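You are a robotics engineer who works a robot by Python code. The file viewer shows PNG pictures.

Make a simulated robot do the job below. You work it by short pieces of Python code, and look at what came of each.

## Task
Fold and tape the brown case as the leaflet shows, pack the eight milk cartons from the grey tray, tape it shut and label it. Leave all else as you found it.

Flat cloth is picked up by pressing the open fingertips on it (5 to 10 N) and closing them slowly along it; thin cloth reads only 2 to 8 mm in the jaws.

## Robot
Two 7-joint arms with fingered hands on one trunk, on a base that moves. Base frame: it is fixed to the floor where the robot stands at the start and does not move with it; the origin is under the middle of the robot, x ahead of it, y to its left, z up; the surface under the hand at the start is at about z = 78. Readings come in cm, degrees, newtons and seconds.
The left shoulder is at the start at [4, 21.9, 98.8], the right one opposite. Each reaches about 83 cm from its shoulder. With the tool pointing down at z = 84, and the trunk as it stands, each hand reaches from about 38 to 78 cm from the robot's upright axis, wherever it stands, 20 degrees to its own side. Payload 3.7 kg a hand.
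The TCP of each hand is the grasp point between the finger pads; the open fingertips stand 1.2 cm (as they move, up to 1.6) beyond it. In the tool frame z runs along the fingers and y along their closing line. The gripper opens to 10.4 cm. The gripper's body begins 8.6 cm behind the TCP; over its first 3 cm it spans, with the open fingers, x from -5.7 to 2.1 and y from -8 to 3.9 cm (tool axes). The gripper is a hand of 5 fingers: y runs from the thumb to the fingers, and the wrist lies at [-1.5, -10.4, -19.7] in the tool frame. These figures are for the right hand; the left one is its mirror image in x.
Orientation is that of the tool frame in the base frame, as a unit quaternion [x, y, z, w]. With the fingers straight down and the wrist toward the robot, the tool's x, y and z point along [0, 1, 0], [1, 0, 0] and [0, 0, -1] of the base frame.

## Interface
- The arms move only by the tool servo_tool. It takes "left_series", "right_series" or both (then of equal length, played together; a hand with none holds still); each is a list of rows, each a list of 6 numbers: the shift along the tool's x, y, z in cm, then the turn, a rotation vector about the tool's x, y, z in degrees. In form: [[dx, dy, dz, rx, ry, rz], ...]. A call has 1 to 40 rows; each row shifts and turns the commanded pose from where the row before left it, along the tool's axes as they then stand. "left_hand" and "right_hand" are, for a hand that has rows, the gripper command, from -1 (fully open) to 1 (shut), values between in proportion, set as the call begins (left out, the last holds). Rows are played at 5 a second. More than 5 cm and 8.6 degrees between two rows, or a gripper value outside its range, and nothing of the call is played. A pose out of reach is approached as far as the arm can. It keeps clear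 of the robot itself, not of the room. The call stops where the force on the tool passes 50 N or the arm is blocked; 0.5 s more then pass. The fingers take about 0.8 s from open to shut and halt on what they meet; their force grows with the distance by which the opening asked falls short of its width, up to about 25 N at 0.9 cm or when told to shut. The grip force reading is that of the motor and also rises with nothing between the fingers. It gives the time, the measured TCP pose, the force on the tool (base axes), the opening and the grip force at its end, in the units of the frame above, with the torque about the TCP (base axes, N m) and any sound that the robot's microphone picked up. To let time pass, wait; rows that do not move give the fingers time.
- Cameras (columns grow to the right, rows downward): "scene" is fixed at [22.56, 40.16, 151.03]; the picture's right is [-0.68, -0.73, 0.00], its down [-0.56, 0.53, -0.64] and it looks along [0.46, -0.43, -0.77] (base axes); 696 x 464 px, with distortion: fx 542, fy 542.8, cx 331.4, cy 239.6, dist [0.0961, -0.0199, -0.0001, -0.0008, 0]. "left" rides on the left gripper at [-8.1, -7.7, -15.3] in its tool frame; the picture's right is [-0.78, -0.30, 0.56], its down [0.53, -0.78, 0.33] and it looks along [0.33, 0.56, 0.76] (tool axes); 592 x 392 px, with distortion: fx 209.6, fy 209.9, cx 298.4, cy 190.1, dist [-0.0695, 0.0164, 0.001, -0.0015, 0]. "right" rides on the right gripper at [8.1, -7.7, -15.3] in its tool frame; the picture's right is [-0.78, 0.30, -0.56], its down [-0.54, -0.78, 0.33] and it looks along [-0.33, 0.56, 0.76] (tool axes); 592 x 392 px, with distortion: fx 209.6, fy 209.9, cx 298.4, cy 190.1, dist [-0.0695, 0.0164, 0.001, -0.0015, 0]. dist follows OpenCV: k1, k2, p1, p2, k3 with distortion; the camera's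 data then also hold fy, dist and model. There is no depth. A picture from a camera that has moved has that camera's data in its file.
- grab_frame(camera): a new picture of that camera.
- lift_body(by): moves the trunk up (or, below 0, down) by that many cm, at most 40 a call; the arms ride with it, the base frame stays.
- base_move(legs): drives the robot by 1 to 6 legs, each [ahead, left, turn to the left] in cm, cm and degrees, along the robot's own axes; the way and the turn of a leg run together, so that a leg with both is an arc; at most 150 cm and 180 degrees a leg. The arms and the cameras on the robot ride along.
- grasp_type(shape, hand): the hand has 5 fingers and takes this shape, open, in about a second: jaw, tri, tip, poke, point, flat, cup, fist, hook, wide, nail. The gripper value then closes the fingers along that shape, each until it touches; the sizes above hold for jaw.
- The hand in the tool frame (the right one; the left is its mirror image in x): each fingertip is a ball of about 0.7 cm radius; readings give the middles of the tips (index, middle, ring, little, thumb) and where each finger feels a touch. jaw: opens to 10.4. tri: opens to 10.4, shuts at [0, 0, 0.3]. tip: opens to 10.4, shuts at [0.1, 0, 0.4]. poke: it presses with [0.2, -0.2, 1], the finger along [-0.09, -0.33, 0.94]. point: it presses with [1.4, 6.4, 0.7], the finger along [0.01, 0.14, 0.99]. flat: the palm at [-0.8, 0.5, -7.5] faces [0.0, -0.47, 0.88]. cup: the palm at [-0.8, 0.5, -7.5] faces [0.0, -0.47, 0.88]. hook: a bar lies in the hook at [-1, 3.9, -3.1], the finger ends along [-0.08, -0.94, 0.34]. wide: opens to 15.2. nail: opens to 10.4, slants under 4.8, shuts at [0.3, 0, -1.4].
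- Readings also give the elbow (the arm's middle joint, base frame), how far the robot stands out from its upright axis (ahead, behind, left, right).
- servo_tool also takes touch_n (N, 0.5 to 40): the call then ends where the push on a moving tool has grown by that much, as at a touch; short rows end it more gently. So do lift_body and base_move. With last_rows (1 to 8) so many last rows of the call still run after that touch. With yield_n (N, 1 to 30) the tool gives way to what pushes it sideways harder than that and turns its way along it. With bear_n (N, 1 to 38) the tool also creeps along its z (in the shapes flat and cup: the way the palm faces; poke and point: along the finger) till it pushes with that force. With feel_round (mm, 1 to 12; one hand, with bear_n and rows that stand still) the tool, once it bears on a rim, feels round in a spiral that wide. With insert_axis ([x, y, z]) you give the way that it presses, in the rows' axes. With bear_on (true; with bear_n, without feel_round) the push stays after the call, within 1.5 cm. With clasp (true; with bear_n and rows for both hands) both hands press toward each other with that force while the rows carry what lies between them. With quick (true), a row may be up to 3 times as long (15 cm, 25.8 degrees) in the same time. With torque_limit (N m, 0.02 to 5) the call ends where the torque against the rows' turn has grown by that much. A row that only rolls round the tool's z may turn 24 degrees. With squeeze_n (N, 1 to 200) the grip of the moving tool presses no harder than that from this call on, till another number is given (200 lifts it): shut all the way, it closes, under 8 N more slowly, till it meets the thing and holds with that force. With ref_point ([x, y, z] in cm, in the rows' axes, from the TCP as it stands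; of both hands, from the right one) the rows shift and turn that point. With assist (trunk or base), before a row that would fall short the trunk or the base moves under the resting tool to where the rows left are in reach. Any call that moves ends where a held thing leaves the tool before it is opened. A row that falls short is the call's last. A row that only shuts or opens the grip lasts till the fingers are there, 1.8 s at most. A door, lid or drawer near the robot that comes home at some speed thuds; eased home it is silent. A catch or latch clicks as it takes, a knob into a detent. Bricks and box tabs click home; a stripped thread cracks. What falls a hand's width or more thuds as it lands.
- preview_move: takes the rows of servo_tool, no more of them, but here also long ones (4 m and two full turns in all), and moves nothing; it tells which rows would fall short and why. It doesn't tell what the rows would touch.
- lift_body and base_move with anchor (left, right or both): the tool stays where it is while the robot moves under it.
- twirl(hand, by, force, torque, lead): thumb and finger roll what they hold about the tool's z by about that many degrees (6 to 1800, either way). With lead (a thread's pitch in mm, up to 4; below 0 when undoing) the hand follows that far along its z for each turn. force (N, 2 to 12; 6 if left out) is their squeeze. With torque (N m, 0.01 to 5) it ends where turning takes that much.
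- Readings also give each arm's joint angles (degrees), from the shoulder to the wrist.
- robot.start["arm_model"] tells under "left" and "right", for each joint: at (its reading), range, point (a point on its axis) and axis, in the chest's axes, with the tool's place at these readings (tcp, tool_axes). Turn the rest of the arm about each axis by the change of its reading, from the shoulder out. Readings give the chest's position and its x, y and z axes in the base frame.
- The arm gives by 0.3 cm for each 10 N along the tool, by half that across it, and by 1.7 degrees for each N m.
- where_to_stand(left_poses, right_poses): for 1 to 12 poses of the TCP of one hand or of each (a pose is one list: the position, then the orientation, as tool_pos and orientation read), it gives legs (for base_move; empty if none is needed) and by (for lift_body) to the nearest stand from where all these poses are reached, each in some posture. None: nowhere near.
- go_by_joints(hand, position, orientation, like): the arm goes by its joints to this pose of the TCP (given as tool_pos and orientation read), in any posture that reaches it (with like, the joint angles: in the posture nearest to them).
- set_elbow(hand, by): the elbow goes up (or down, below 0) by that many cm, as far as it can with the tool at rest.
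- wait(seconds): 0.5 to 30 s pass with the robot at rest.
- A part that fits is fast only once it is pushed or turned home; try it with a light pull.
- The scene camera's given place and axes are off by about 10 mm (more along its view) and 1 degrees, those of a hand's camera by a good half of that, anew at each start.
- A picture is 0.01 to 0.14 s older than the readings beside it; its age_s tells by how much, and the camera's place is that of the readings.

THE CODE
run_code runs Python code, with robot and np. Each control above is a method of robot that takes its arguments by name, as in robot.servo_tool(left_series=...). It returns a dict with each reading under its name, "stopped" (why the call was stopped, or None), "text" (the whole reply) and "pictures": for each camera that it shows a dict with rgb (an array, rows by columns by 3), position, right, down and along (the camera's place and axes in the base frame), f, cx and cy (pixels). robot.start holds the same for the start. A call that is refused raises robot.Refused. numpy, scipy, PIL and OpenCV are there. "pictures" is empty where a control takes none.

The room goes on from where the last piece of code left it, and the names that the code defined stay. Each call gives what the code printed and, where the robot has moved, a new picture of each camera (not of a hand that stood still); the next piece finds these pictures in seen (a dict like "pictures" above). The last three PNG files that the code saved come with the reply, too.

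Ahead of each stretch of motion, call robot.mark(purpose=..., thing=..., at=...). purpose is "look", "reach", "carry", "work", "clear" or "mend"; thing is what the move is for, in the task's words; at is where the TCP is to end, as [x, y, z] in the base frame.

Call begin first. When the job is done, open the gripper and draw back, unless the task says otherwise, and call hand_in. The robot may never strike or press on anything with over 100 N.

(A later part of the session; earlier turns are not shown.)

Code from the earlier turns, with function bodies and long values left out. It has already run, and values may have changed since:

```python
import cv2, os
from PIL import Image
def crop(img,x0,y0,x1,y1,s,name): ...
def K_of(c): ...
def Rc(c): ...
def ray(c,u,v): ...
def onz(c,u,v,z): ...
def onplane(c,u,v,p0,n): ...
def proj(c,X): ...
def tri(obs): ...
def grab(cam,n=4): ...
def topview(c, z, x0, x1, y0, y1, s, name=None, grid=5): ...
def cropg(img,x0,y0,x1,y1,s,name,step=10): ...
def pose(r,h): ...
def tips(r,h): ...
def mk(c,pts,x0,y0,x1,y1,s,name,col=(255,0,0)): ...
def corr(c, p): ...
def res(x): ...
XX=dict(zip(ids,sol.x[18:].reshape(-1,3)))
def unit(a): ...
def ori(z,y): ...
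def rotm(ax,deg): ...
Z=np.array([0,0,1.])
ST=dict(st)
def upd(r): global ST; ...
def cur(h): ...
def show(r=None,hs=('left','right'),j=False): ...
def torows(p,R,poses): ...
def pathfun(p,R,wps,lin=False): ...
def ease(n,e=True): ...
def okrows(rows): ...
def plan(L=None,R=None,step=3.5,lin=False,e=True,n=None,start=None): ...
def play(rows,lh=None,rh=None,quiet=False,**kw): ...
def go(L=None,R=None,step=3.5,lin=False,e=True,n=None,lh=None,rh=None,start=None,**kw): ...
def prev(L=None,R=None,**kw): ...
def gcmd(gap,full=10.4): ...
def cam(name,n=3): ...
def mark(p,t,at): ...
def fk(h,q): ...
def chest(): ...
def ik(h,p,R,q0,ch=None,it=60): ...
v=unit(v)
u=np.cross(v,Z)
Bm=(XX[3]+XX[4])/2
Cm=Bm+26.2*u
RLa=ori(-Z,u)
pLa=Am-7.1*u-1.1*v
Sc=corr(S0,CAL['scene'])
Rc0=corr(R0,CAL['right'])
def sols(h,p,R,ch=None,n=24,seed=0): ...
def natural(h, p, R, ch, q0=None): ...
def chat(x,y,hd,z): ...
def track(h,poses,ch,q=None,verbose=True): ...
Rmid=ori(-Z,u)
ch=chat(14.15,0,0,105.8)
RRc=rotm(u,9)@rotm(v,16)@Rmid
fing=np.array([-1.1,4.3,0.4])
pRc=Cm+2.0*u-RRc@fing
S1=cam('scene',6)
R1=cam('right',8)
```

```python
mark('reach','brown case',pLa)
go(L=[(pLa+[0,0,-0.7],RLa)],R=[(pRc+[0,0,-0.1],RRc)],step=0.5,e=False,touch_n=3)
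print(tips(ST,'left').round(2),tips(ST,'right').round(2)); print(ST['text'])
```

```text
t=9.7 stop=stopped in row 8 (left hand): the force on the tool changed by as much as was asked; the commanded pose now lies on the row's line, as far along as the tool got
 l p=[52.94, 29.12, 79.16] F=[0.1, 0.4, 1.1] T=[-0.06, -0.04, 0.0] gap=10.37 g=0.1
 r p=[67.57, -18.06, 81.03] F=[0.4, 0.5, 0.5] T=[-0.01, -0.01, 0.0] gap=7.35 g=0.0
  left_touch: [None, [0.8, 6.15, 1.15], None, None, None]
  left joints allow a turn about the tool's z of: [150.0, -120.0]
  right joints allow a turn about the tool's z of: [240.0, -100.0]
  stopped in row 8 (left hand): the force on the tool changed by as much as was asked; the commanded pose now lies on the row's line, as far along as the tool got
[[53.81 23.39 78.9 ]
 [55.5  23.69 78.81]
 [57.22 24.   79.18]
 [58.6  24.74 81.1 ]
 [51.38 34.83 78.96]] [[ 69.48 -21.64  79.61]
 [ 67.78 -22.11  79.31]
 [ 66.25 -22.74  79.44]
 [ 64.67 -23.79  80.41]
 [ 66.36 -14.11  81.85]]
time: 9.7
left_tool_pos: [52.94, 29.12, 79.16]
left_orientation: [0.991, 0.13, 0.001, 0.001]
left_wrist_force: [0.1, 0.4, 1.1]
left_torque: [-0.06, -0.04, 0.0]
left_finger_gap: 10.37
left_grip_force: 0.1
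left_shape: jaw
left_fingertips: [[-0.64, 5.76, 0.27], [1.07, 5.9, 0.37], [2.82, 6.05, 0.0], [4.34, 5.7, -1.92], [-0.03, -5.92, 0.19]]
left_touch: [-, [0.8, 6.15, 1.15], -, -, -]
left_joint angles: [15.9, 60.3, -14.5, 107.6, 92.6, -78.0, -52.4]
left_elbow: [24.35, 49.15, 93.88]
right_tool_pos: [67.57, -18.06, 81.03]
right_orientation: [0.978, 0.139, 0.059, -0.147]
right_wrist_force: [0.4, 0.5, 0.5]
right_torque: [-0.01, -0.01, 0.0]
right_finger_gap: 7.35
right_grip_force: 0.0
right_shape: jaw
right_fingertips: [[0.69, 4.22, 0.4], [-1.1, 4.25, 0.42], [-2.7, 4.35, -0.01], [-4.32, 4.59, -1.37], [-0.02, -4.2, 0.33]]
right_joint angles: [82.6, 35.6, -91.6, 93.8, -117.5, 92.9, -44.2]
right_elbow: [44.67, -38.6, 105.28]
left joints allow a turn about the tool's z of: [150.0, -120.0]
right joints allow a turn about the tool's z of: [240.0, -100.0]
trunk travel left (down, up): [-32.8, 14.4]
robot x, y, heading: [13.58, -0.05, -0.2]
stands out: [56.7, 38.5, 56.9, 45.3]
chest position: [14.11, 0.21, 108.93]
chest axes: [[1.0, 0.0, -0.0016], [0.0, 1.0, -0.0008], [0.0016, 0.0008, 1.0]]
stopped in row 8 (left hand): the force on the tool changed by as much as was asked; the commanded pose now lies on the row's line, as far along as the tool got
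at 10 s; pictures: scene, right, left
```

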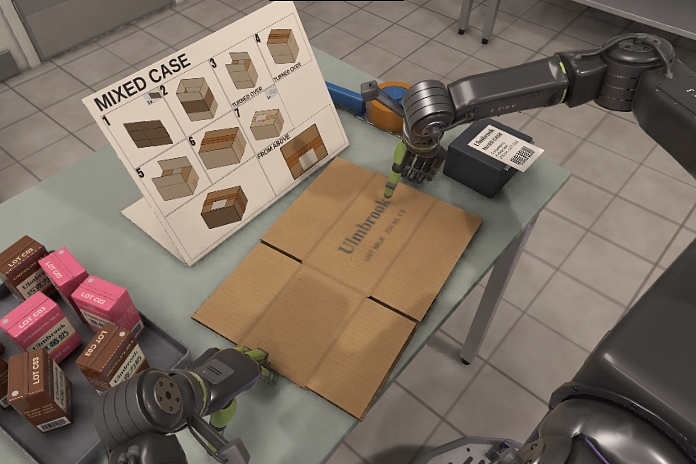

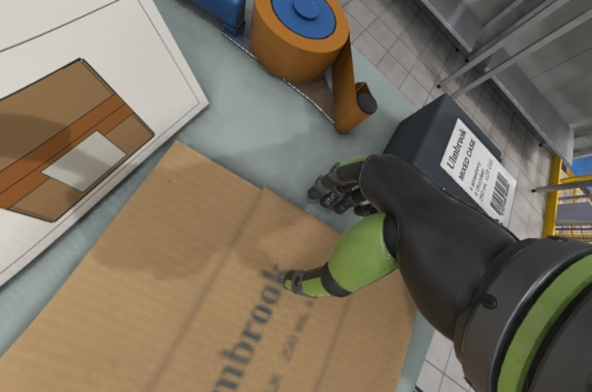

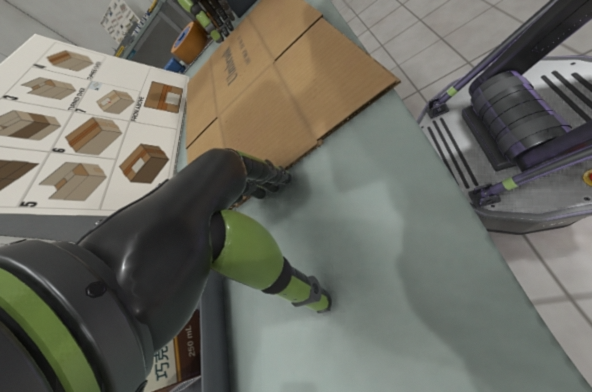

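```python
p,R=cur('right')
mark('work','brown case',p-2.2*u)
go(R=[(p-0.7*u-0.45*Z,RRc),(p-3.0*u-0.45*Z,RRc)],step=0.35,e=False,lin=True,touch_n=7,quiet=True); show()
print(tips(ST,'left').round(2),tips(ST,'right').round(2))
```

```text
t=12.0 stop=None
 l p=[53.01, 29.26, 79.0] F=[-1.1, 2.6, 1.5] T=[-0.08, -0.06, 0.01] gap=10.15 g=0.0
 r p=[66.96, -15.25, 80.7] F=[0.8, -3.5, -0.6] T=[-0.03, 0.02, 0.04] gap=7.42 g=0.0
  left joints allow a turn about the tool's z of: [150.0, -120.0]
  right joints allow a turn about the tool's z of: [240.0, -100.0]
  left_touch: [[-0.22, 6.4, 0.59], [0.59, 6.26, 0.48], [2.27, 6.44, 0.54], None, None]
  stopped in row 8 (left hand): the force on the tool changed by as much as was asked; the commanded pose now lies on the row's line, as far along as the tool got
  right_touch: [[0.58, 3.85, 0.57], [-1.13, 3.87, 0.5], [-2.78, 3.97, 0.19], None, None]
[[53.94 23.56 78.67]
 [55.59 23.98 78.6 ]
 [57.26 24.28 79.  ]
 [58.67 24.88 80.94]
 [51.45 34.97 78.8 ]] [[ 68.91 -19.17  79.21]
 [ 67.26 -19.51  78.94]
 [ 65.64 -19.94  79.12]
 [ 64.06 -20.98  80.09]
 [ 65.74 -11.16  81.63]]
at 12 s; pictures: scene, right
```

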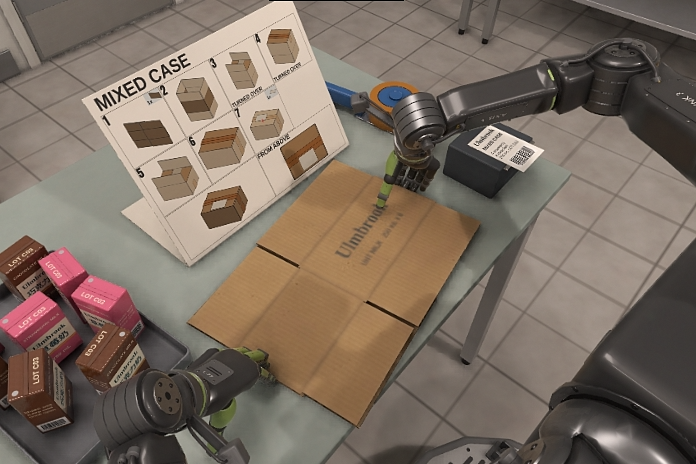

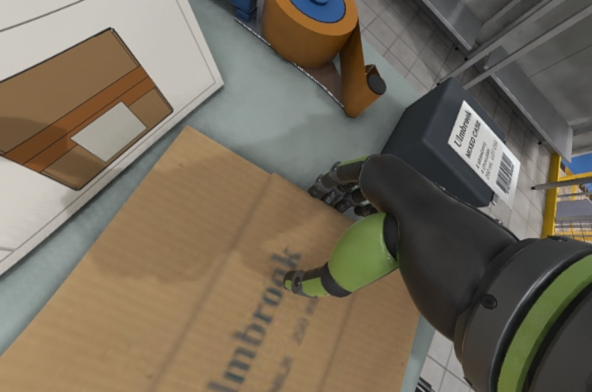

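```python
def upd(r):
    global ST
    ST={k:v for k,v in r.items() if k!='pictures'}
    return r
def show(r=None,hs=('left','right'),j=False):
    r=r or ST
    s='t=%s stop=%s'%(r.get('time'),(r.get('stopped') or '')[:110])
    for h in hs:
        s+='\n %s p=%s F=%s T=%s gap=%s g=%s'%(h[0],r[h+'_tool_pos'],r[h+'_wrist_force'],r[h+'_torque'],r[h+'_finger_gap'],r[h+'_grip_force'])
        if h+'_touch' in r: s+=' touch=%s'%r[h+'_touch']
        if j: s+=' q=%s el=%s'%(r[h+'_joint angles'],r[h+'_elbow'])
    std={'stopped','text','time','trunk travel left (down, up)','robot x, y, heading','stands out','chest position','chest axes','pictures','arm_model'}
    for k in r:
        if k not in std and not k.startswith('stopped in') and 'joints allow' not in k and not any(k.endswith(e) for e in('_tool_pos','_orientation','_wrist_force','_torque','_finger_gap','_grip_force','_shape','_fingertips','_joint angles','_elbow','_touch')): s+='\n  %s: %s'%(k,r[k])
    print(s)
pC0,RC0=cur('right'); th0=np.radians(2.8); Wd=18.1
def arc(th,pre=0.4): 
    t=np.radians(th); return pC0+Wd*((np.cos(t)-np.cos(th0))*u+(np.sin(t)-np.sin(th0))*Z)-pre*u
mark('work','brown case',arc(25))
go(R=[(arc(4,0.35),RC0),(arc(10),RC0),(arc(18),RC0),(arc(25),RC0)],step=0.9,quiet=True); show()
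```

```text
t=14.3 stop=
 l p=[52.87, 29.7, 79.24] F=[-5.0, 11.9, 4.2] T=[-0.15, -0.07, 0.0] gap=10.22 g=0.2 touch=[[-0.27, 6.51, 0.68], [0.75, 6.44, 0.58], [2.4, 6.47, 0.55], None, None]
 r p=[66.51, -13.77, 87.58] F=[2.6, -11.1, 2.2] T=[-0.31, -0.02, 0.08] gap=7.21 g=0.2 touch=[[0.55, 3.84, 0.54], [-1.14, 3.88, 0.72], [-2.82, 3.86, 0.39], None, None]
at 14 s; pictures: scene, right, left
```

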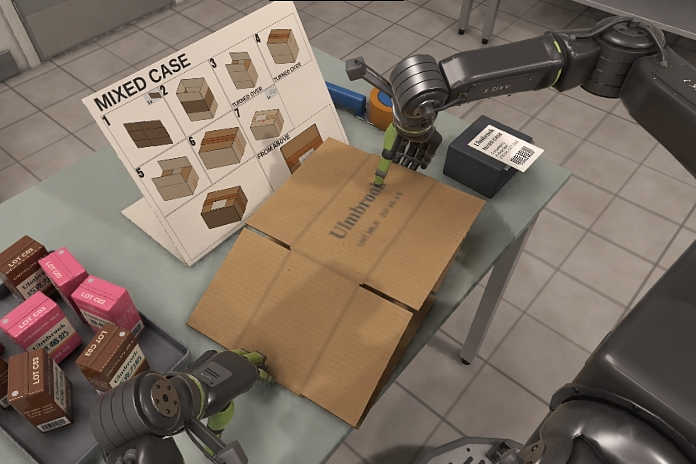

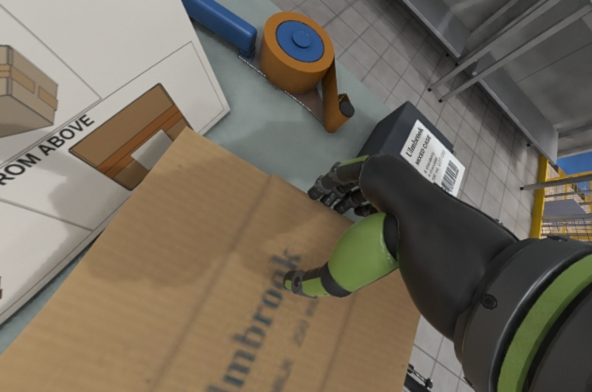

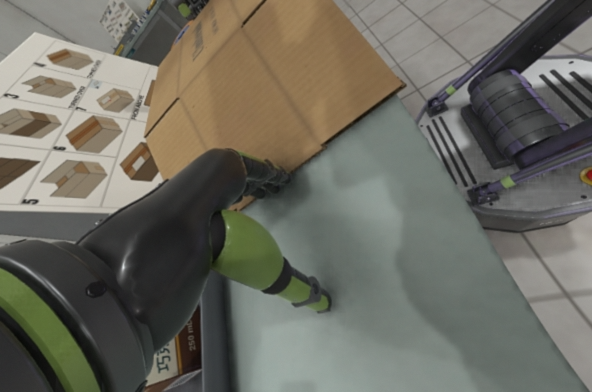

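```python
mark('work','brown case',arc(75))
go(R=[(arc(t,0.6),RC0) for t in(35,45,55,65,75)],step=1.6,quiet=True); show()
```

```text
t=17.0 stop=
 l p=[52.91, 29.15, 79.07] F=[-0.6, 0.9, 0.7] T=[-0.02, 0.04, 0.04] gap=9.92 g=0.0 touch=[None, [1.14, 7.48, -1.29], None, None, None]
 r p=[63.19, -1.22, 97.39] F=[0.8, -1.7, 0.5] T=[-0.02, -0.02, 0.06] gap=7.31 g=0.1 touch=[None, [-1.11, 3.58, 0.45], None, None, None]
at 17 s; pictures: scene, right, left
```

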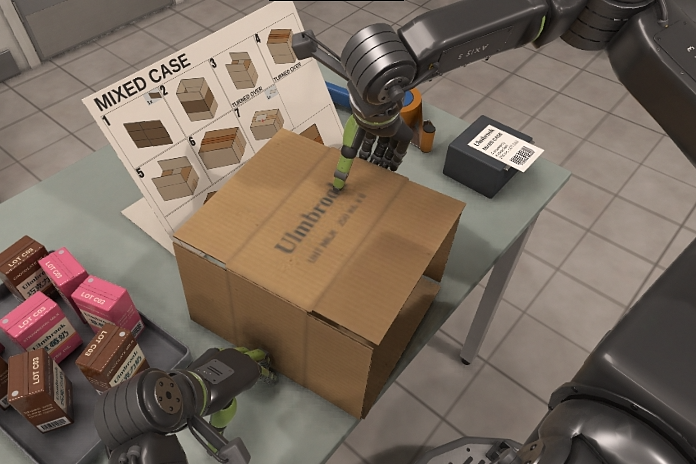

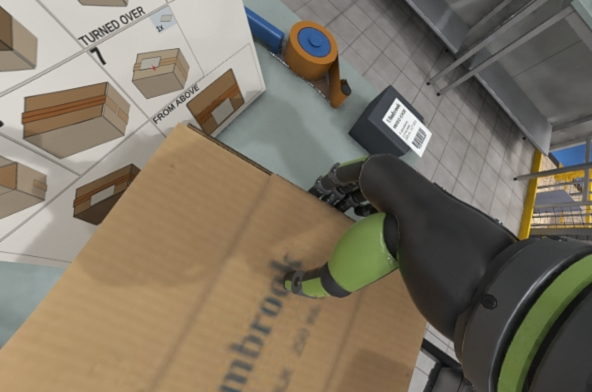

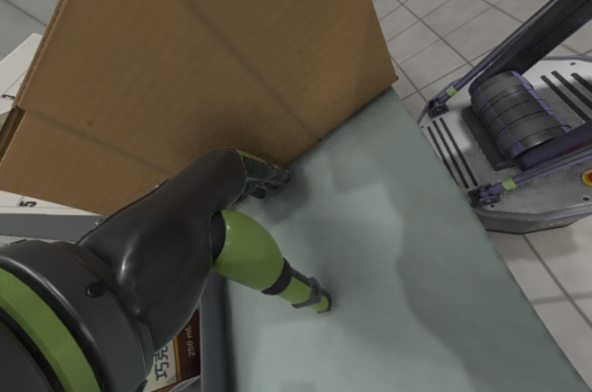

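```python
mark('work','brown case',arc(100))
go(R=[(arc(t,0.6)-dz*Z,RC0) for t,dz in((83,0.2),(91,0.4),(100,0.6))],step=1.4,quiet=True); show()
S2=cam('scene',3)
LB,WB,HB,FB=26.1,18.0,12.5,9.2
def tube(A,th,uu=None,vv=None):
    uu=u if uu is None else uu; vv=v if vv is None else vv
    w=np.cos(np.radians(th))*uu+np.sin(np.radians(th))*Z
    c=[A,A+WB*w,A+WB*w+LB*uu,A+LB*uu]; segs=[]
    for s in(-HB/2-FB,-HB/2,HB/2,HB/2+FB):
        for i in range(4): segs.append((c[i]+s*vv,c[(i+1)%4]+s*vv))
    for i in range(4): segs.append((c[i]-(HB/2+FB)*vv,c[i]+(HB/2+FB)*vv))
    return segs
def draw(c,segs,box=None,s=2,name='a.png',col=(0,255,0),pts=None):
    H,W=c['rgb'].shape[:2]; x0,y0,x1,y1=box or (0,0,W,H)
    im=cropg(c['rgb'],x0,y0,x1,y1,s,None)
    for a,b in segs:
        uv=proj(c,np.linspace(a,b,12)); 
        for k in range(11):
            if np.abs(uv[k:k+2]).max()<3000: cv2.line(im,tuple(((uv[k]-[x0,y0]+.5)*s).astype(int).tolist()),tuple(((uv[k+1]-[x0,y0]+.5)*s).astype(int).tolist()),col,1,cv2.LINE_AA)
    if pts is not None:
        for a in proj(c,pts):
            if np.abs(a).max()<3000: cv2.circle(im,tuple(((a-[x0,y0]+.5)*s).astype(int).tolist()),3,(255,0,0),-1)
    if name: Image.fromarray(im).save(name)
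    return im
A1=Bm-18.7*u; A1[2]=78.15
draw(S2,tube(A1,97),(120,100,480,440),3);
```

```text
t=19.1 stop=
 l p=[52.88, 29.3, 79.03] F=[-0.9, 4.0, 1.4] T=[-0.14, -0.02, -0.01] gap=10.37 g=0.1 touch=[None, [1.14, 7.03, -4.51], None, None, None]
 r p=[61.57, 5.88, 96.94] F=[-0.6, -3.9, 0.7] T=[-0.08, -0.02, 0.04] gap=7.29 g=0.0 touch=[[0.52, 3.85, 0.89], [-1.21, 4.19, 0.95], None, None, None]
at 19 s; pictures: scene, right, left, a.png
```

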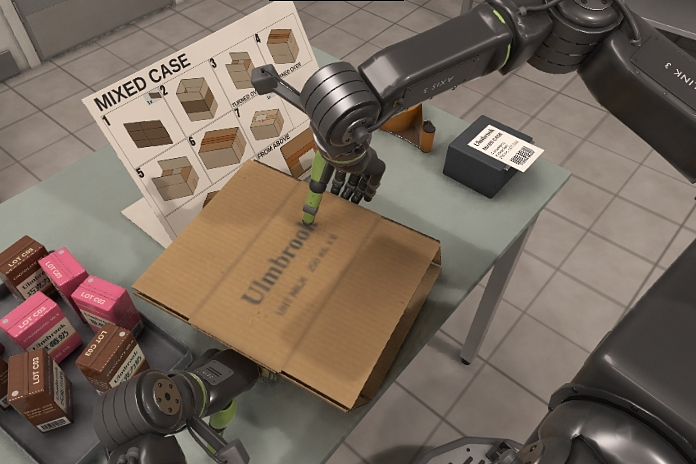

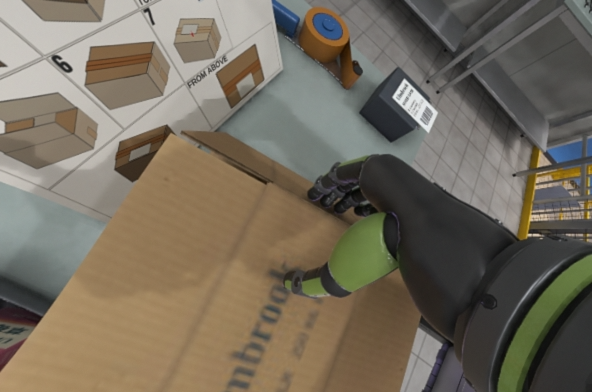

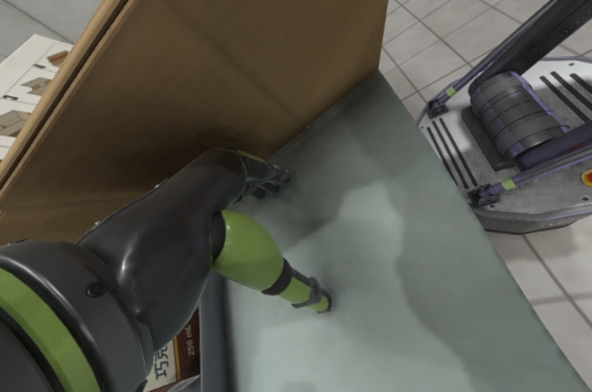

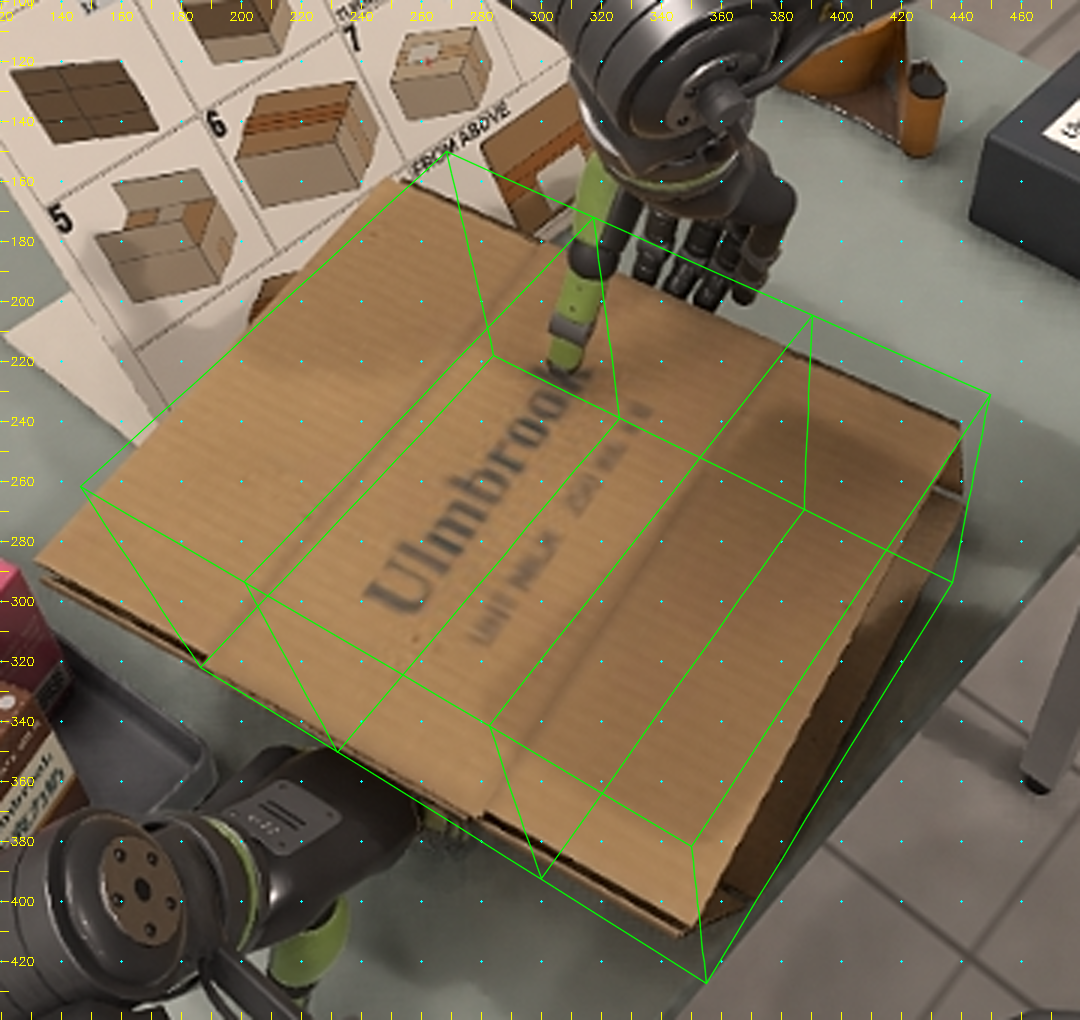

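```python
L2=cam('left',3); R2=cam('right',3)
def uv_(P): P=np.array(P); return np.array([(P-Bm)@u,(P-Bm)@v,P[2]]).round(2)
print('A near flap',uv_(onz(L2,379,70,78.3)),uv_(onz(S2,370,402,78.3)),'A crease',uv_(onz(L2,311,127,78.3)))
for z in(94,95,96): print(z,'B',uv_(onz(S2,281,372,z)),uv_(onz(S2,186,321,z)))
print('C far',[uv_(a) if i==0 else a for i,a in enumerate(tri([(S2,301,183),(R2,272,184)]))], 'far corner',[uv_(a) if i==0 else a for i,a in enumerate(tri([(S2,248,159),(R2,171,134)]))])
print([uv_(t) for t in tips(ST,'right')])
cropg(R2['rgb'],140,100,380,260,5,'a.png'); cropg(L2['rgb'],200,0,440,220,5,'b.png');
```

```text
A near flap [-14.65 -15.43  78.3 ] [-14.56 -15.44  78.3 ] A crease [-15.15  -6.61  78.3 ]
94 B [-23.36  -7.64  94.  ] [-24.12   6.27  94.  ]
95 B [-23.72  -7.99  95.  ] [-24.47   5.68  95.  ]
96 B [-24.08  -8.34  96.  ] [-24.82   5.09  96.  ]
C far [array([ 1.7 ,  6.53, 96.58]), [np.float64(0.22532643300133454), np.float64(0.22532643300132166)]] far corner [array([ 0.89, 15.82, 97.18]), [np.float64(0.041102924935275405), np.float64(0.0411029249352445)]]
[array([ 3.44,  2.12, 95.58]), array([ 3.57,  0.46, 95.2 ]), array([ 3.73, -1.25, 95.3 ]), array([ 4.29, -2.98, 96.32]), array([-4.79,  1.11, 97.87])]
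at 19 s; pictures: a.png, b.png
```

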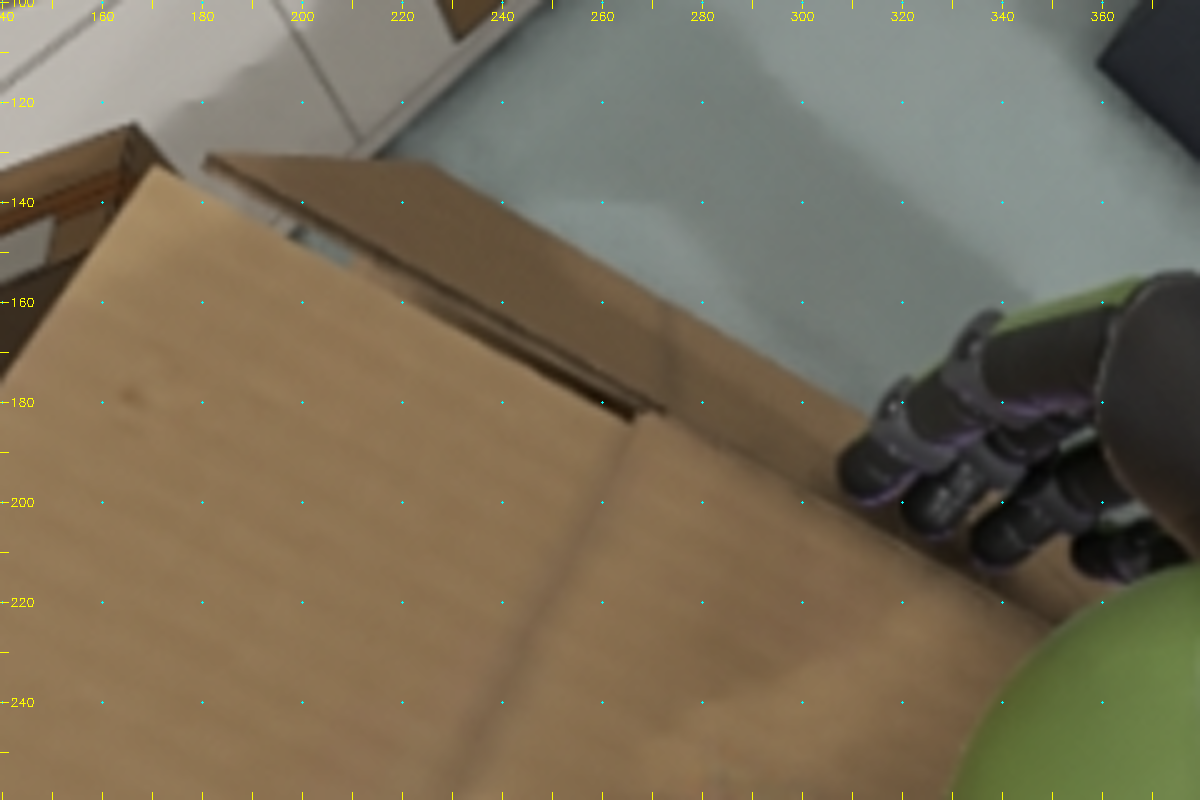

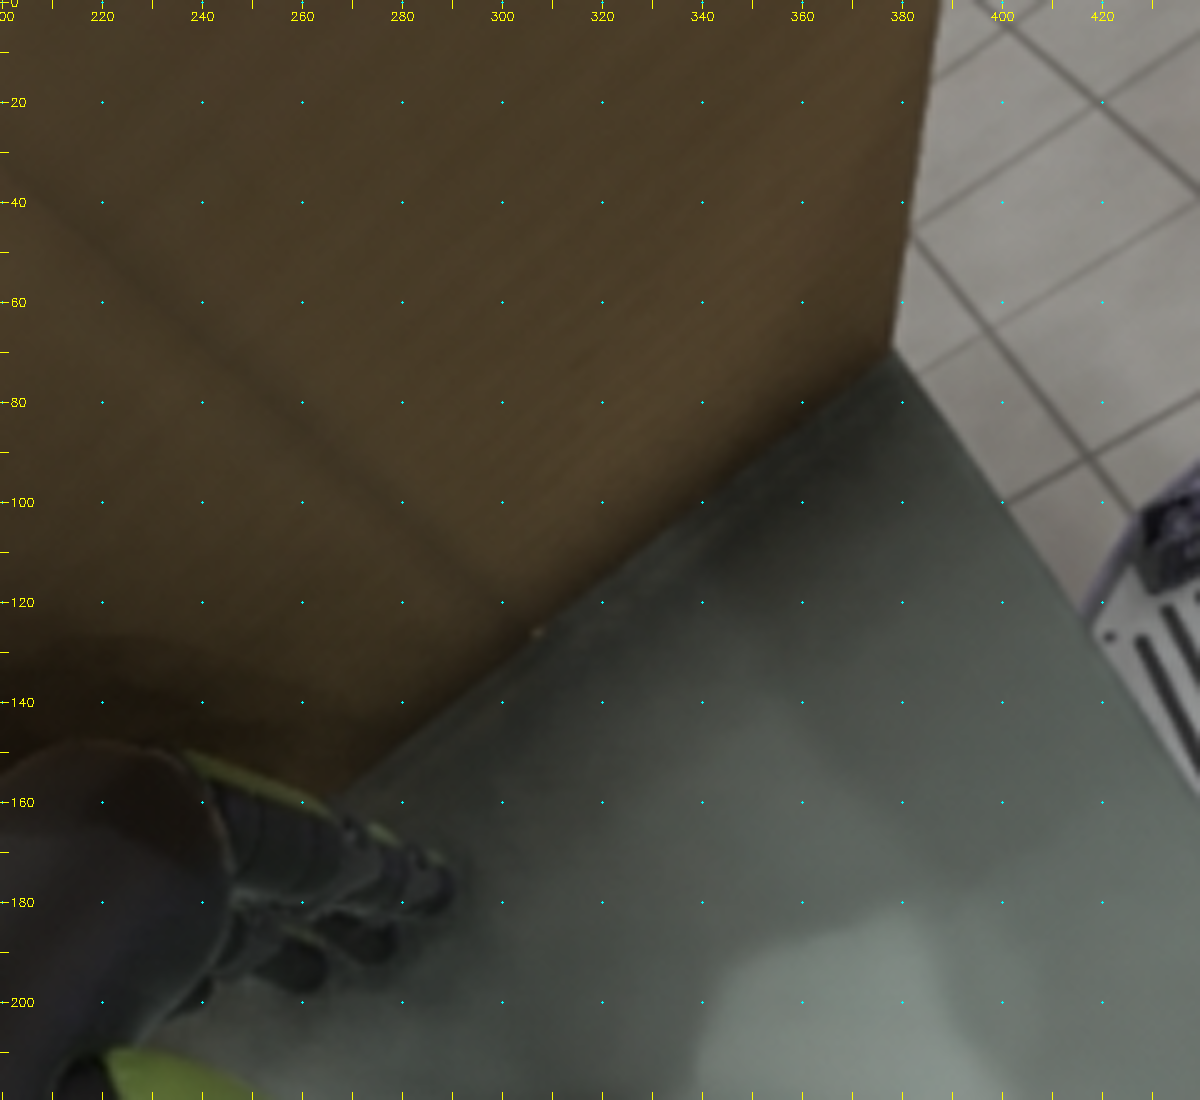

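```python
p,R=cur('right')
mark('clear','brown case',p+6*u+0.5*Z)
go(R=[(p+6*u+0.5*Z,R)],step=1.4,quiet=True); show()
```

```text
t=20.8 stop=
 l p=[52.96, 29.24, 79.08] F=[-0.8, -0.2, 0.2] T=[-0.02, 0.01, -0.03] gap=10.39 g=0.0
 r p=[63.0, -0.11, 97.5] F=[-0.1, -0.2, 0.3] T=[-0.02, 0.0, -0.01] gap=7.29 g=0.0 touch=[None, [-1.05, 3.76, 0.58], None, None, None]
at 21 s; pictures: scene, right
```

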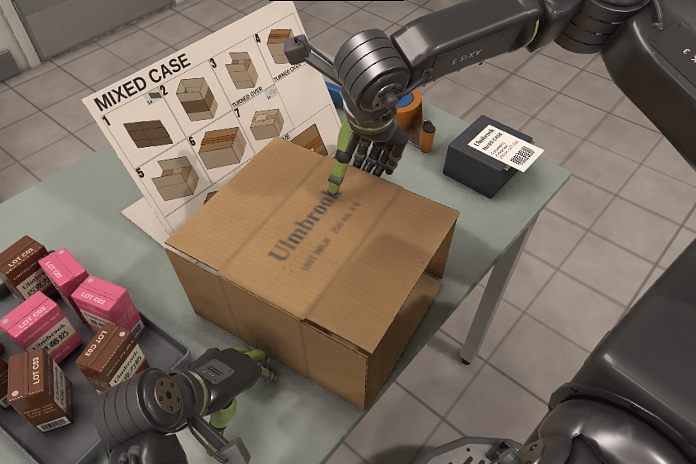

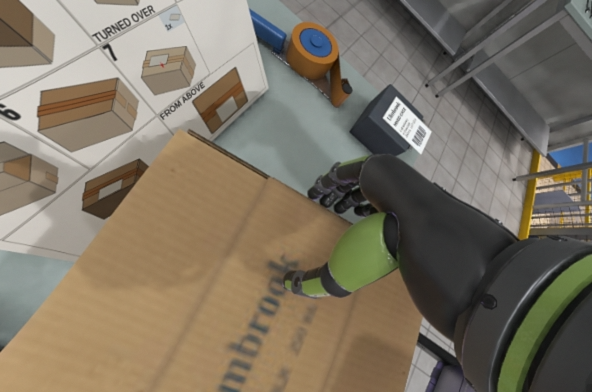

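```python
S3=cam('scene',3); L3=cam('left',3)
print('A near flap',uv_(onz(S3,366,412,78.3)),'A far flap',uv_(onz(S3,197,309,78.3)))
for z in(96.3,): print(z,'B',uv_(onz(S3,302,319,z)),uv_(onz(S3,219,270,z)))
A1=Bm-16.2*u; A1[2]=78.15
draw(S3,tube(A1,95),(140,100,480,430),3)
draw(L3,tube(A1,95),None,2,'b.png');
```

```text
A near flap [-16.1  -15.68  78.3 ] A far flap [-16.07  15.55  78.3 ]
96.3 B [-17.34  -6.53  96.3 ] [-17.06   6.56  96.3 ]
at 21 s; pictures: a.png, b.png
```

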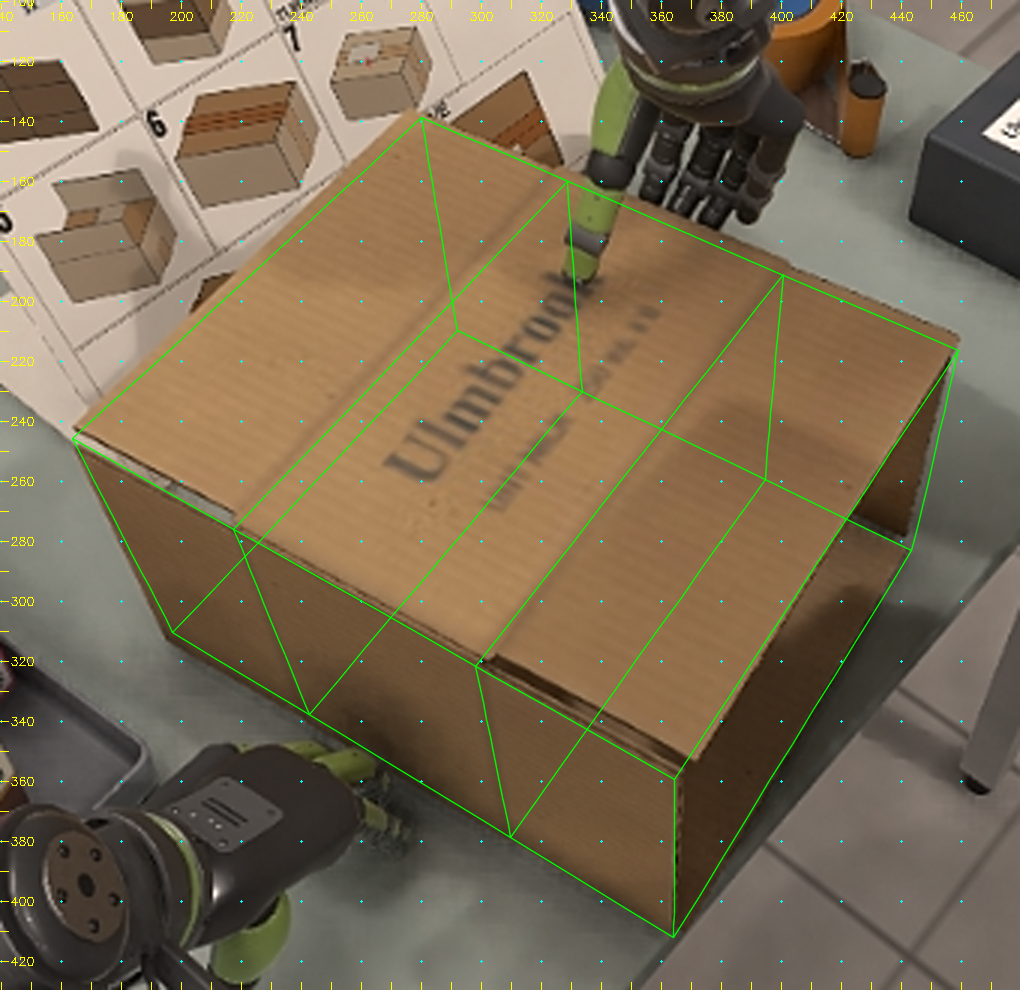

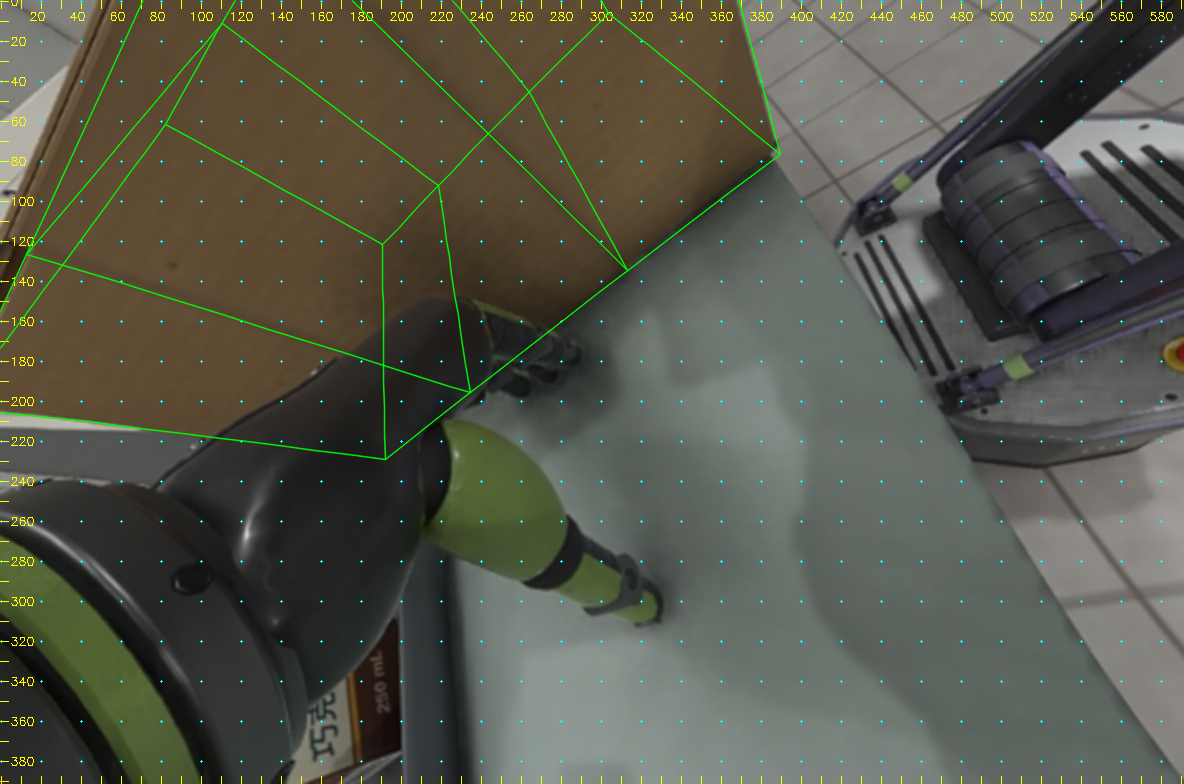

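```python
R3=cam('right',8)
cropg(R3['rgb'],235,0,365,120,9,'a.png')
cropg(Sc['rgb'],315,70,445,160,9,'b.png')
cropg(Rc0['rgb'],350,90,420,175,10,'c.png');
```

```text
at 21 s; pictures: a.png, b.png, c.png
```

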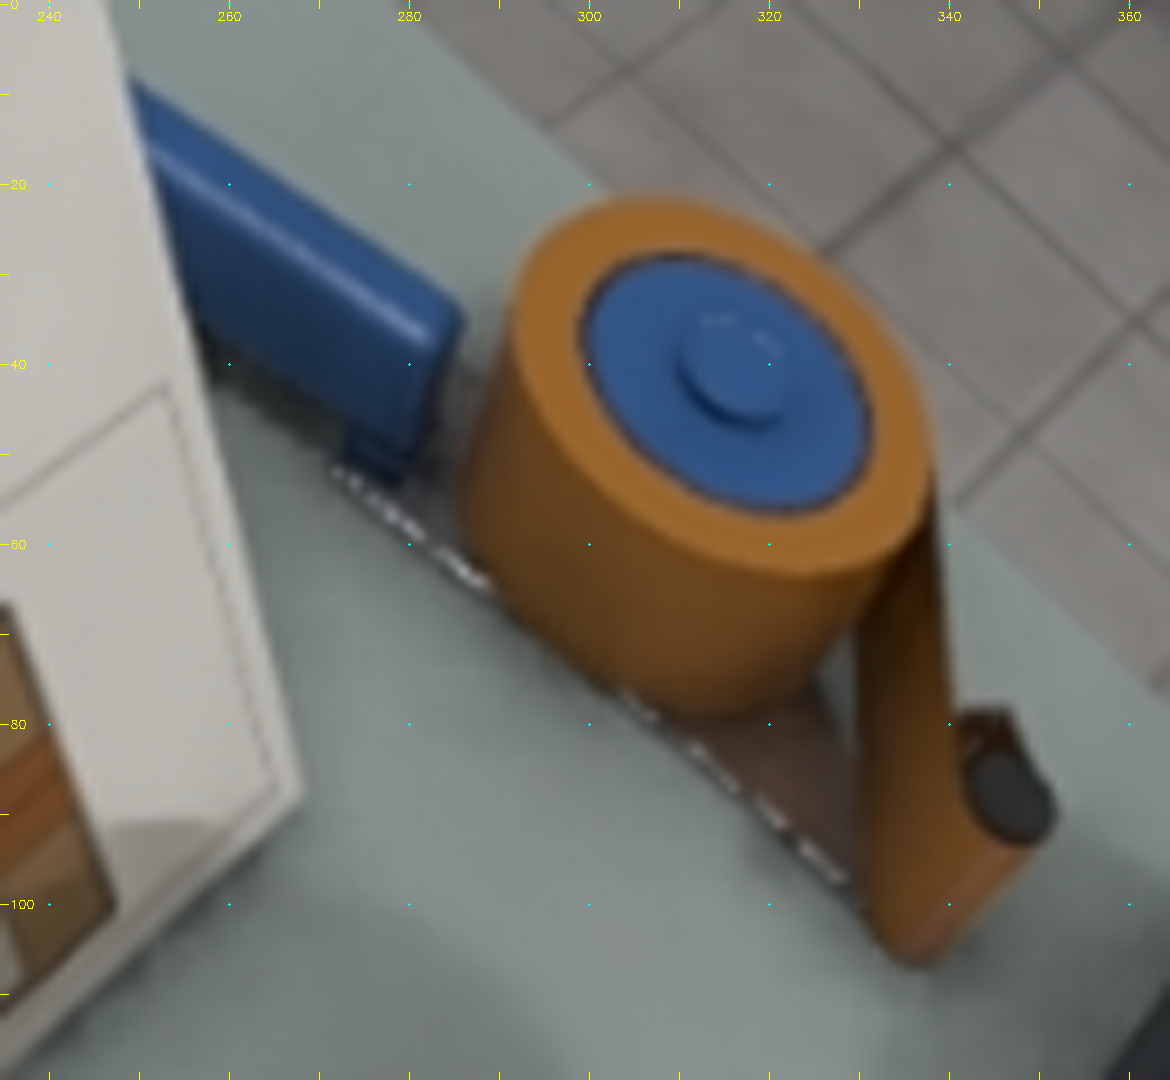

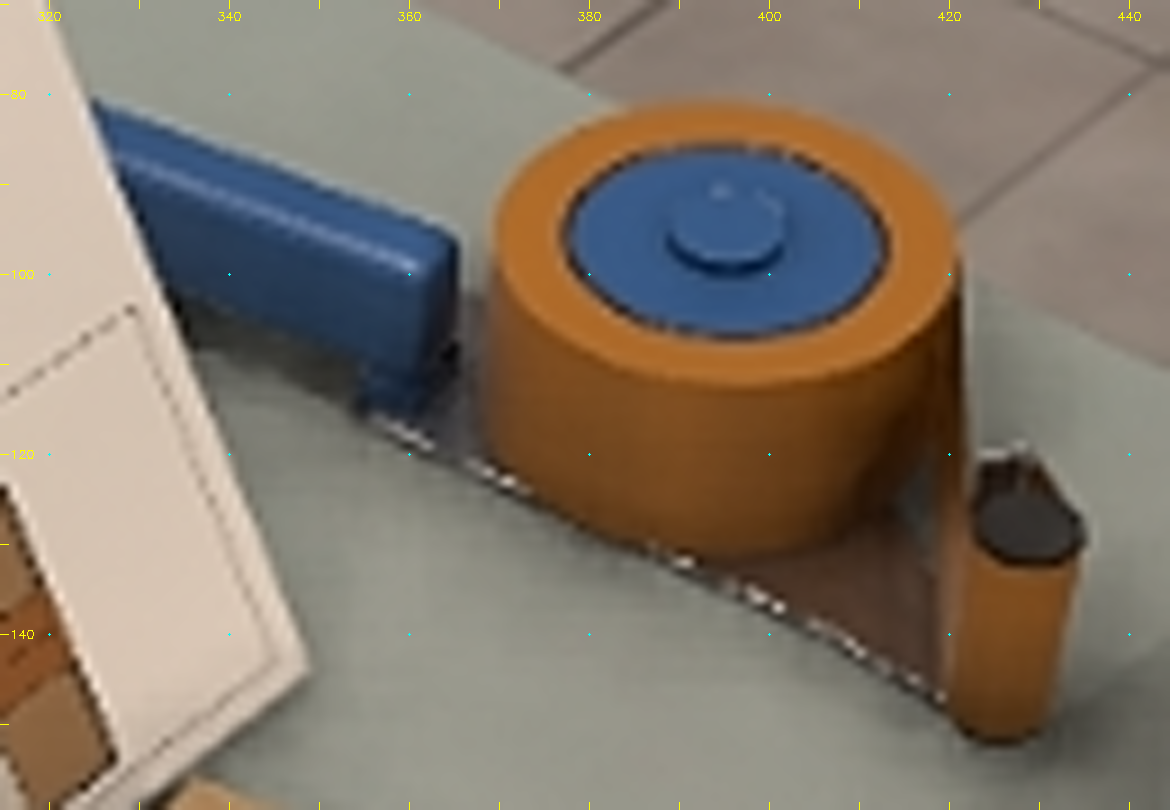

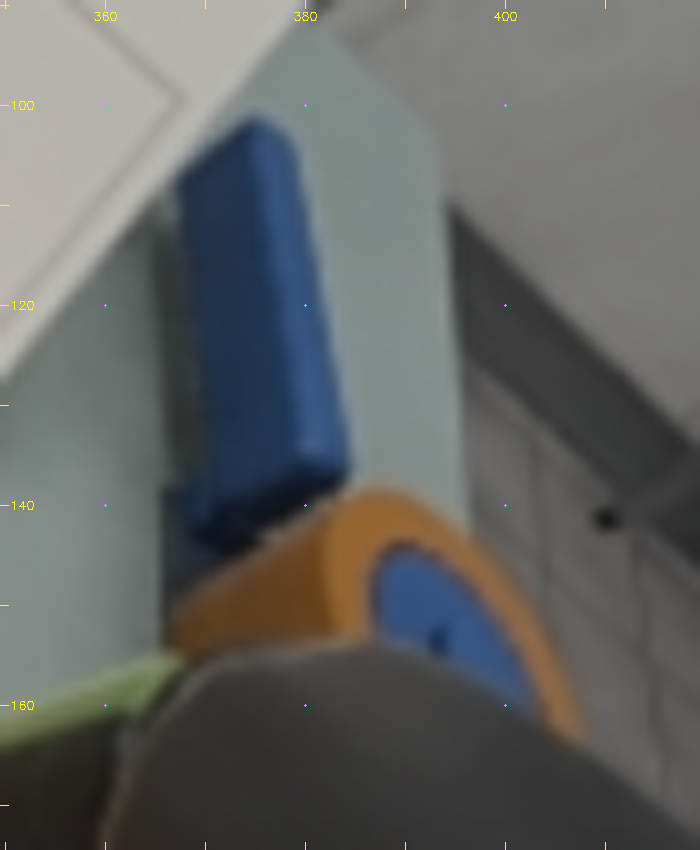

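```python
def px(x0,y0,s,X,Y): return (x0+X/s-.5,y0+Y/s-.5)
a3=lambda X,Y:px(235,0,9,X,Y); aS=lambda X,Y:px(315,70,9,X,Y); a1=lambda X,Y:px(140,0,6,X,Y); a0=lambda X,Y:px(350,90,10,X,Y)
G={}
for nm,o in dict(knob=[(R3,*a3(736,368)),(Sc,*aS(727,222)),(R1,*a1(911,188))],
   hub=[(R3,*a3(726,385)),(Sc,*aS(727,240)),(R1,*a1(899,211))],
   roller=[(R3,*a3(1011,798)),(Sc,*aS(1031,522)),(R1,*a1(1241,702))],
   blade=[(R3,*a3(1007,712)),(Sc,*aS(1019,448)),(R1,*a1(1228,587))],
   hcornerL=[(R3,*a3(428,340)),(Sc,*aS(425,270)),(R1,*a1(540,172))],
   hcornerR=[(R3,*a3(463,318)),(Sc,*aS(457,245)),(R1,*a1(585,130))],
   plate=[(R3,*a3(330,468)),(Sc,*aS(352,408)),(R1,*a1(462,322))]).items():
    G[nm],rs=tri(o); print(nm,G[nm].round(2),np.round(rs,2))
zt=G['hub'][2]
for c,f,pts in((R3,a3,[(511,320),(650,197),(935,470),(810,576),(600,480)]),(Sc,aS,[(493,238),(725,100),(961,245),(735,385)]),(R1,a1,[(630,140),(1148,300),(980,434),(780,360)])):
    P_=np.array([onz(c,*f(*p),zt) for p in pts]); print(np.linalg.norm(P_[:,:2]-G['hub'][:2],axis=1).round(2))
zr=G['roller'][2]
print('roller r',[np.linalg.norm(onz(R1,*a1(*p),zr)-G['roller']).round(2) for p in((1297,715),(1255,760),(1186,690),(1228,646))])
zh=G['hcornerL'][2]
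print('handle',onz(R3,*a3(150,152),zh),onz(R3,*a3(132,76),zh),onz(Sc,*aS(118,157),zh),onz(Rc0,*a0(255,118),zh),onz(Rc0,*a0(290,135),zh),onz(Rc0,*a0(310,455),zh))
print('plate edge',onz(R1,*a1(1080,805),78.2),onz(R1,*a1(960,690),78.2),onz(R1,*a1(820,582),78.2),onz(R1,*a1(655,460),78.2),onz(R1,*a1(1030,545),78.2))
ims=[topview(c,zt,66,104,-42,-20,22,None,grid=2) for c in(R1,R3,Sc)]
Image.fromarray(np.hstack(ims)).save('a.png')
```

```text
knob [ 83.77 -33.93  84.31] [0.13 0.15 0.04]
hub [ 83.9  -34.12  83.63] [0.12 0.19 0.11]
roller [ 72.32 -31.54  83.66] [0.11 0.15 0.09]
blade [ 73.96 -33.01  83.96] [0.22 0.13 0.18]
hcornerL [ 88.84 -29.31  82.63] [0.06 0.1  0.08]
hcornerR [ 88.84 -30.41  82.86] [0.13 0.05 0.09]
plate [ 89.64 -27.95  78.99] [0.09 0.1  0.08]
[5.27 5.26 5.48 5.45 5.15]
[5.34 5.83 5.54 5.13]
[5.27 5.32 5.2  4.99]
roller r [np.float64(1.15), np.float64(1.23), np.float64(1.31), np.float64(1.2)]
handle [ 95.71087022 -27.24978944  82.63376325] [ 97.50607264 -28.44367749  82.63376325] [ 97.13975879 -27.12591697  82.63376325] [ 99.86821218 -25.68084463  82.63376325] [100.7655137  -27.09920582  82.63376325] [ 87.9568703  -29.10256684  82.63376325]
plate edge [ 73.31097593 -31.06930825  78.2       ] [ 77.0712545  -30.91865891  78.2       ] [ 80.9253263  -30.27626672  78.2       ] [ 85.26997642 -29.47088579  78.2       ] [ 78.61379714 -35.3449031   78.2       ]
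at 21 s; pictures: a.png
```

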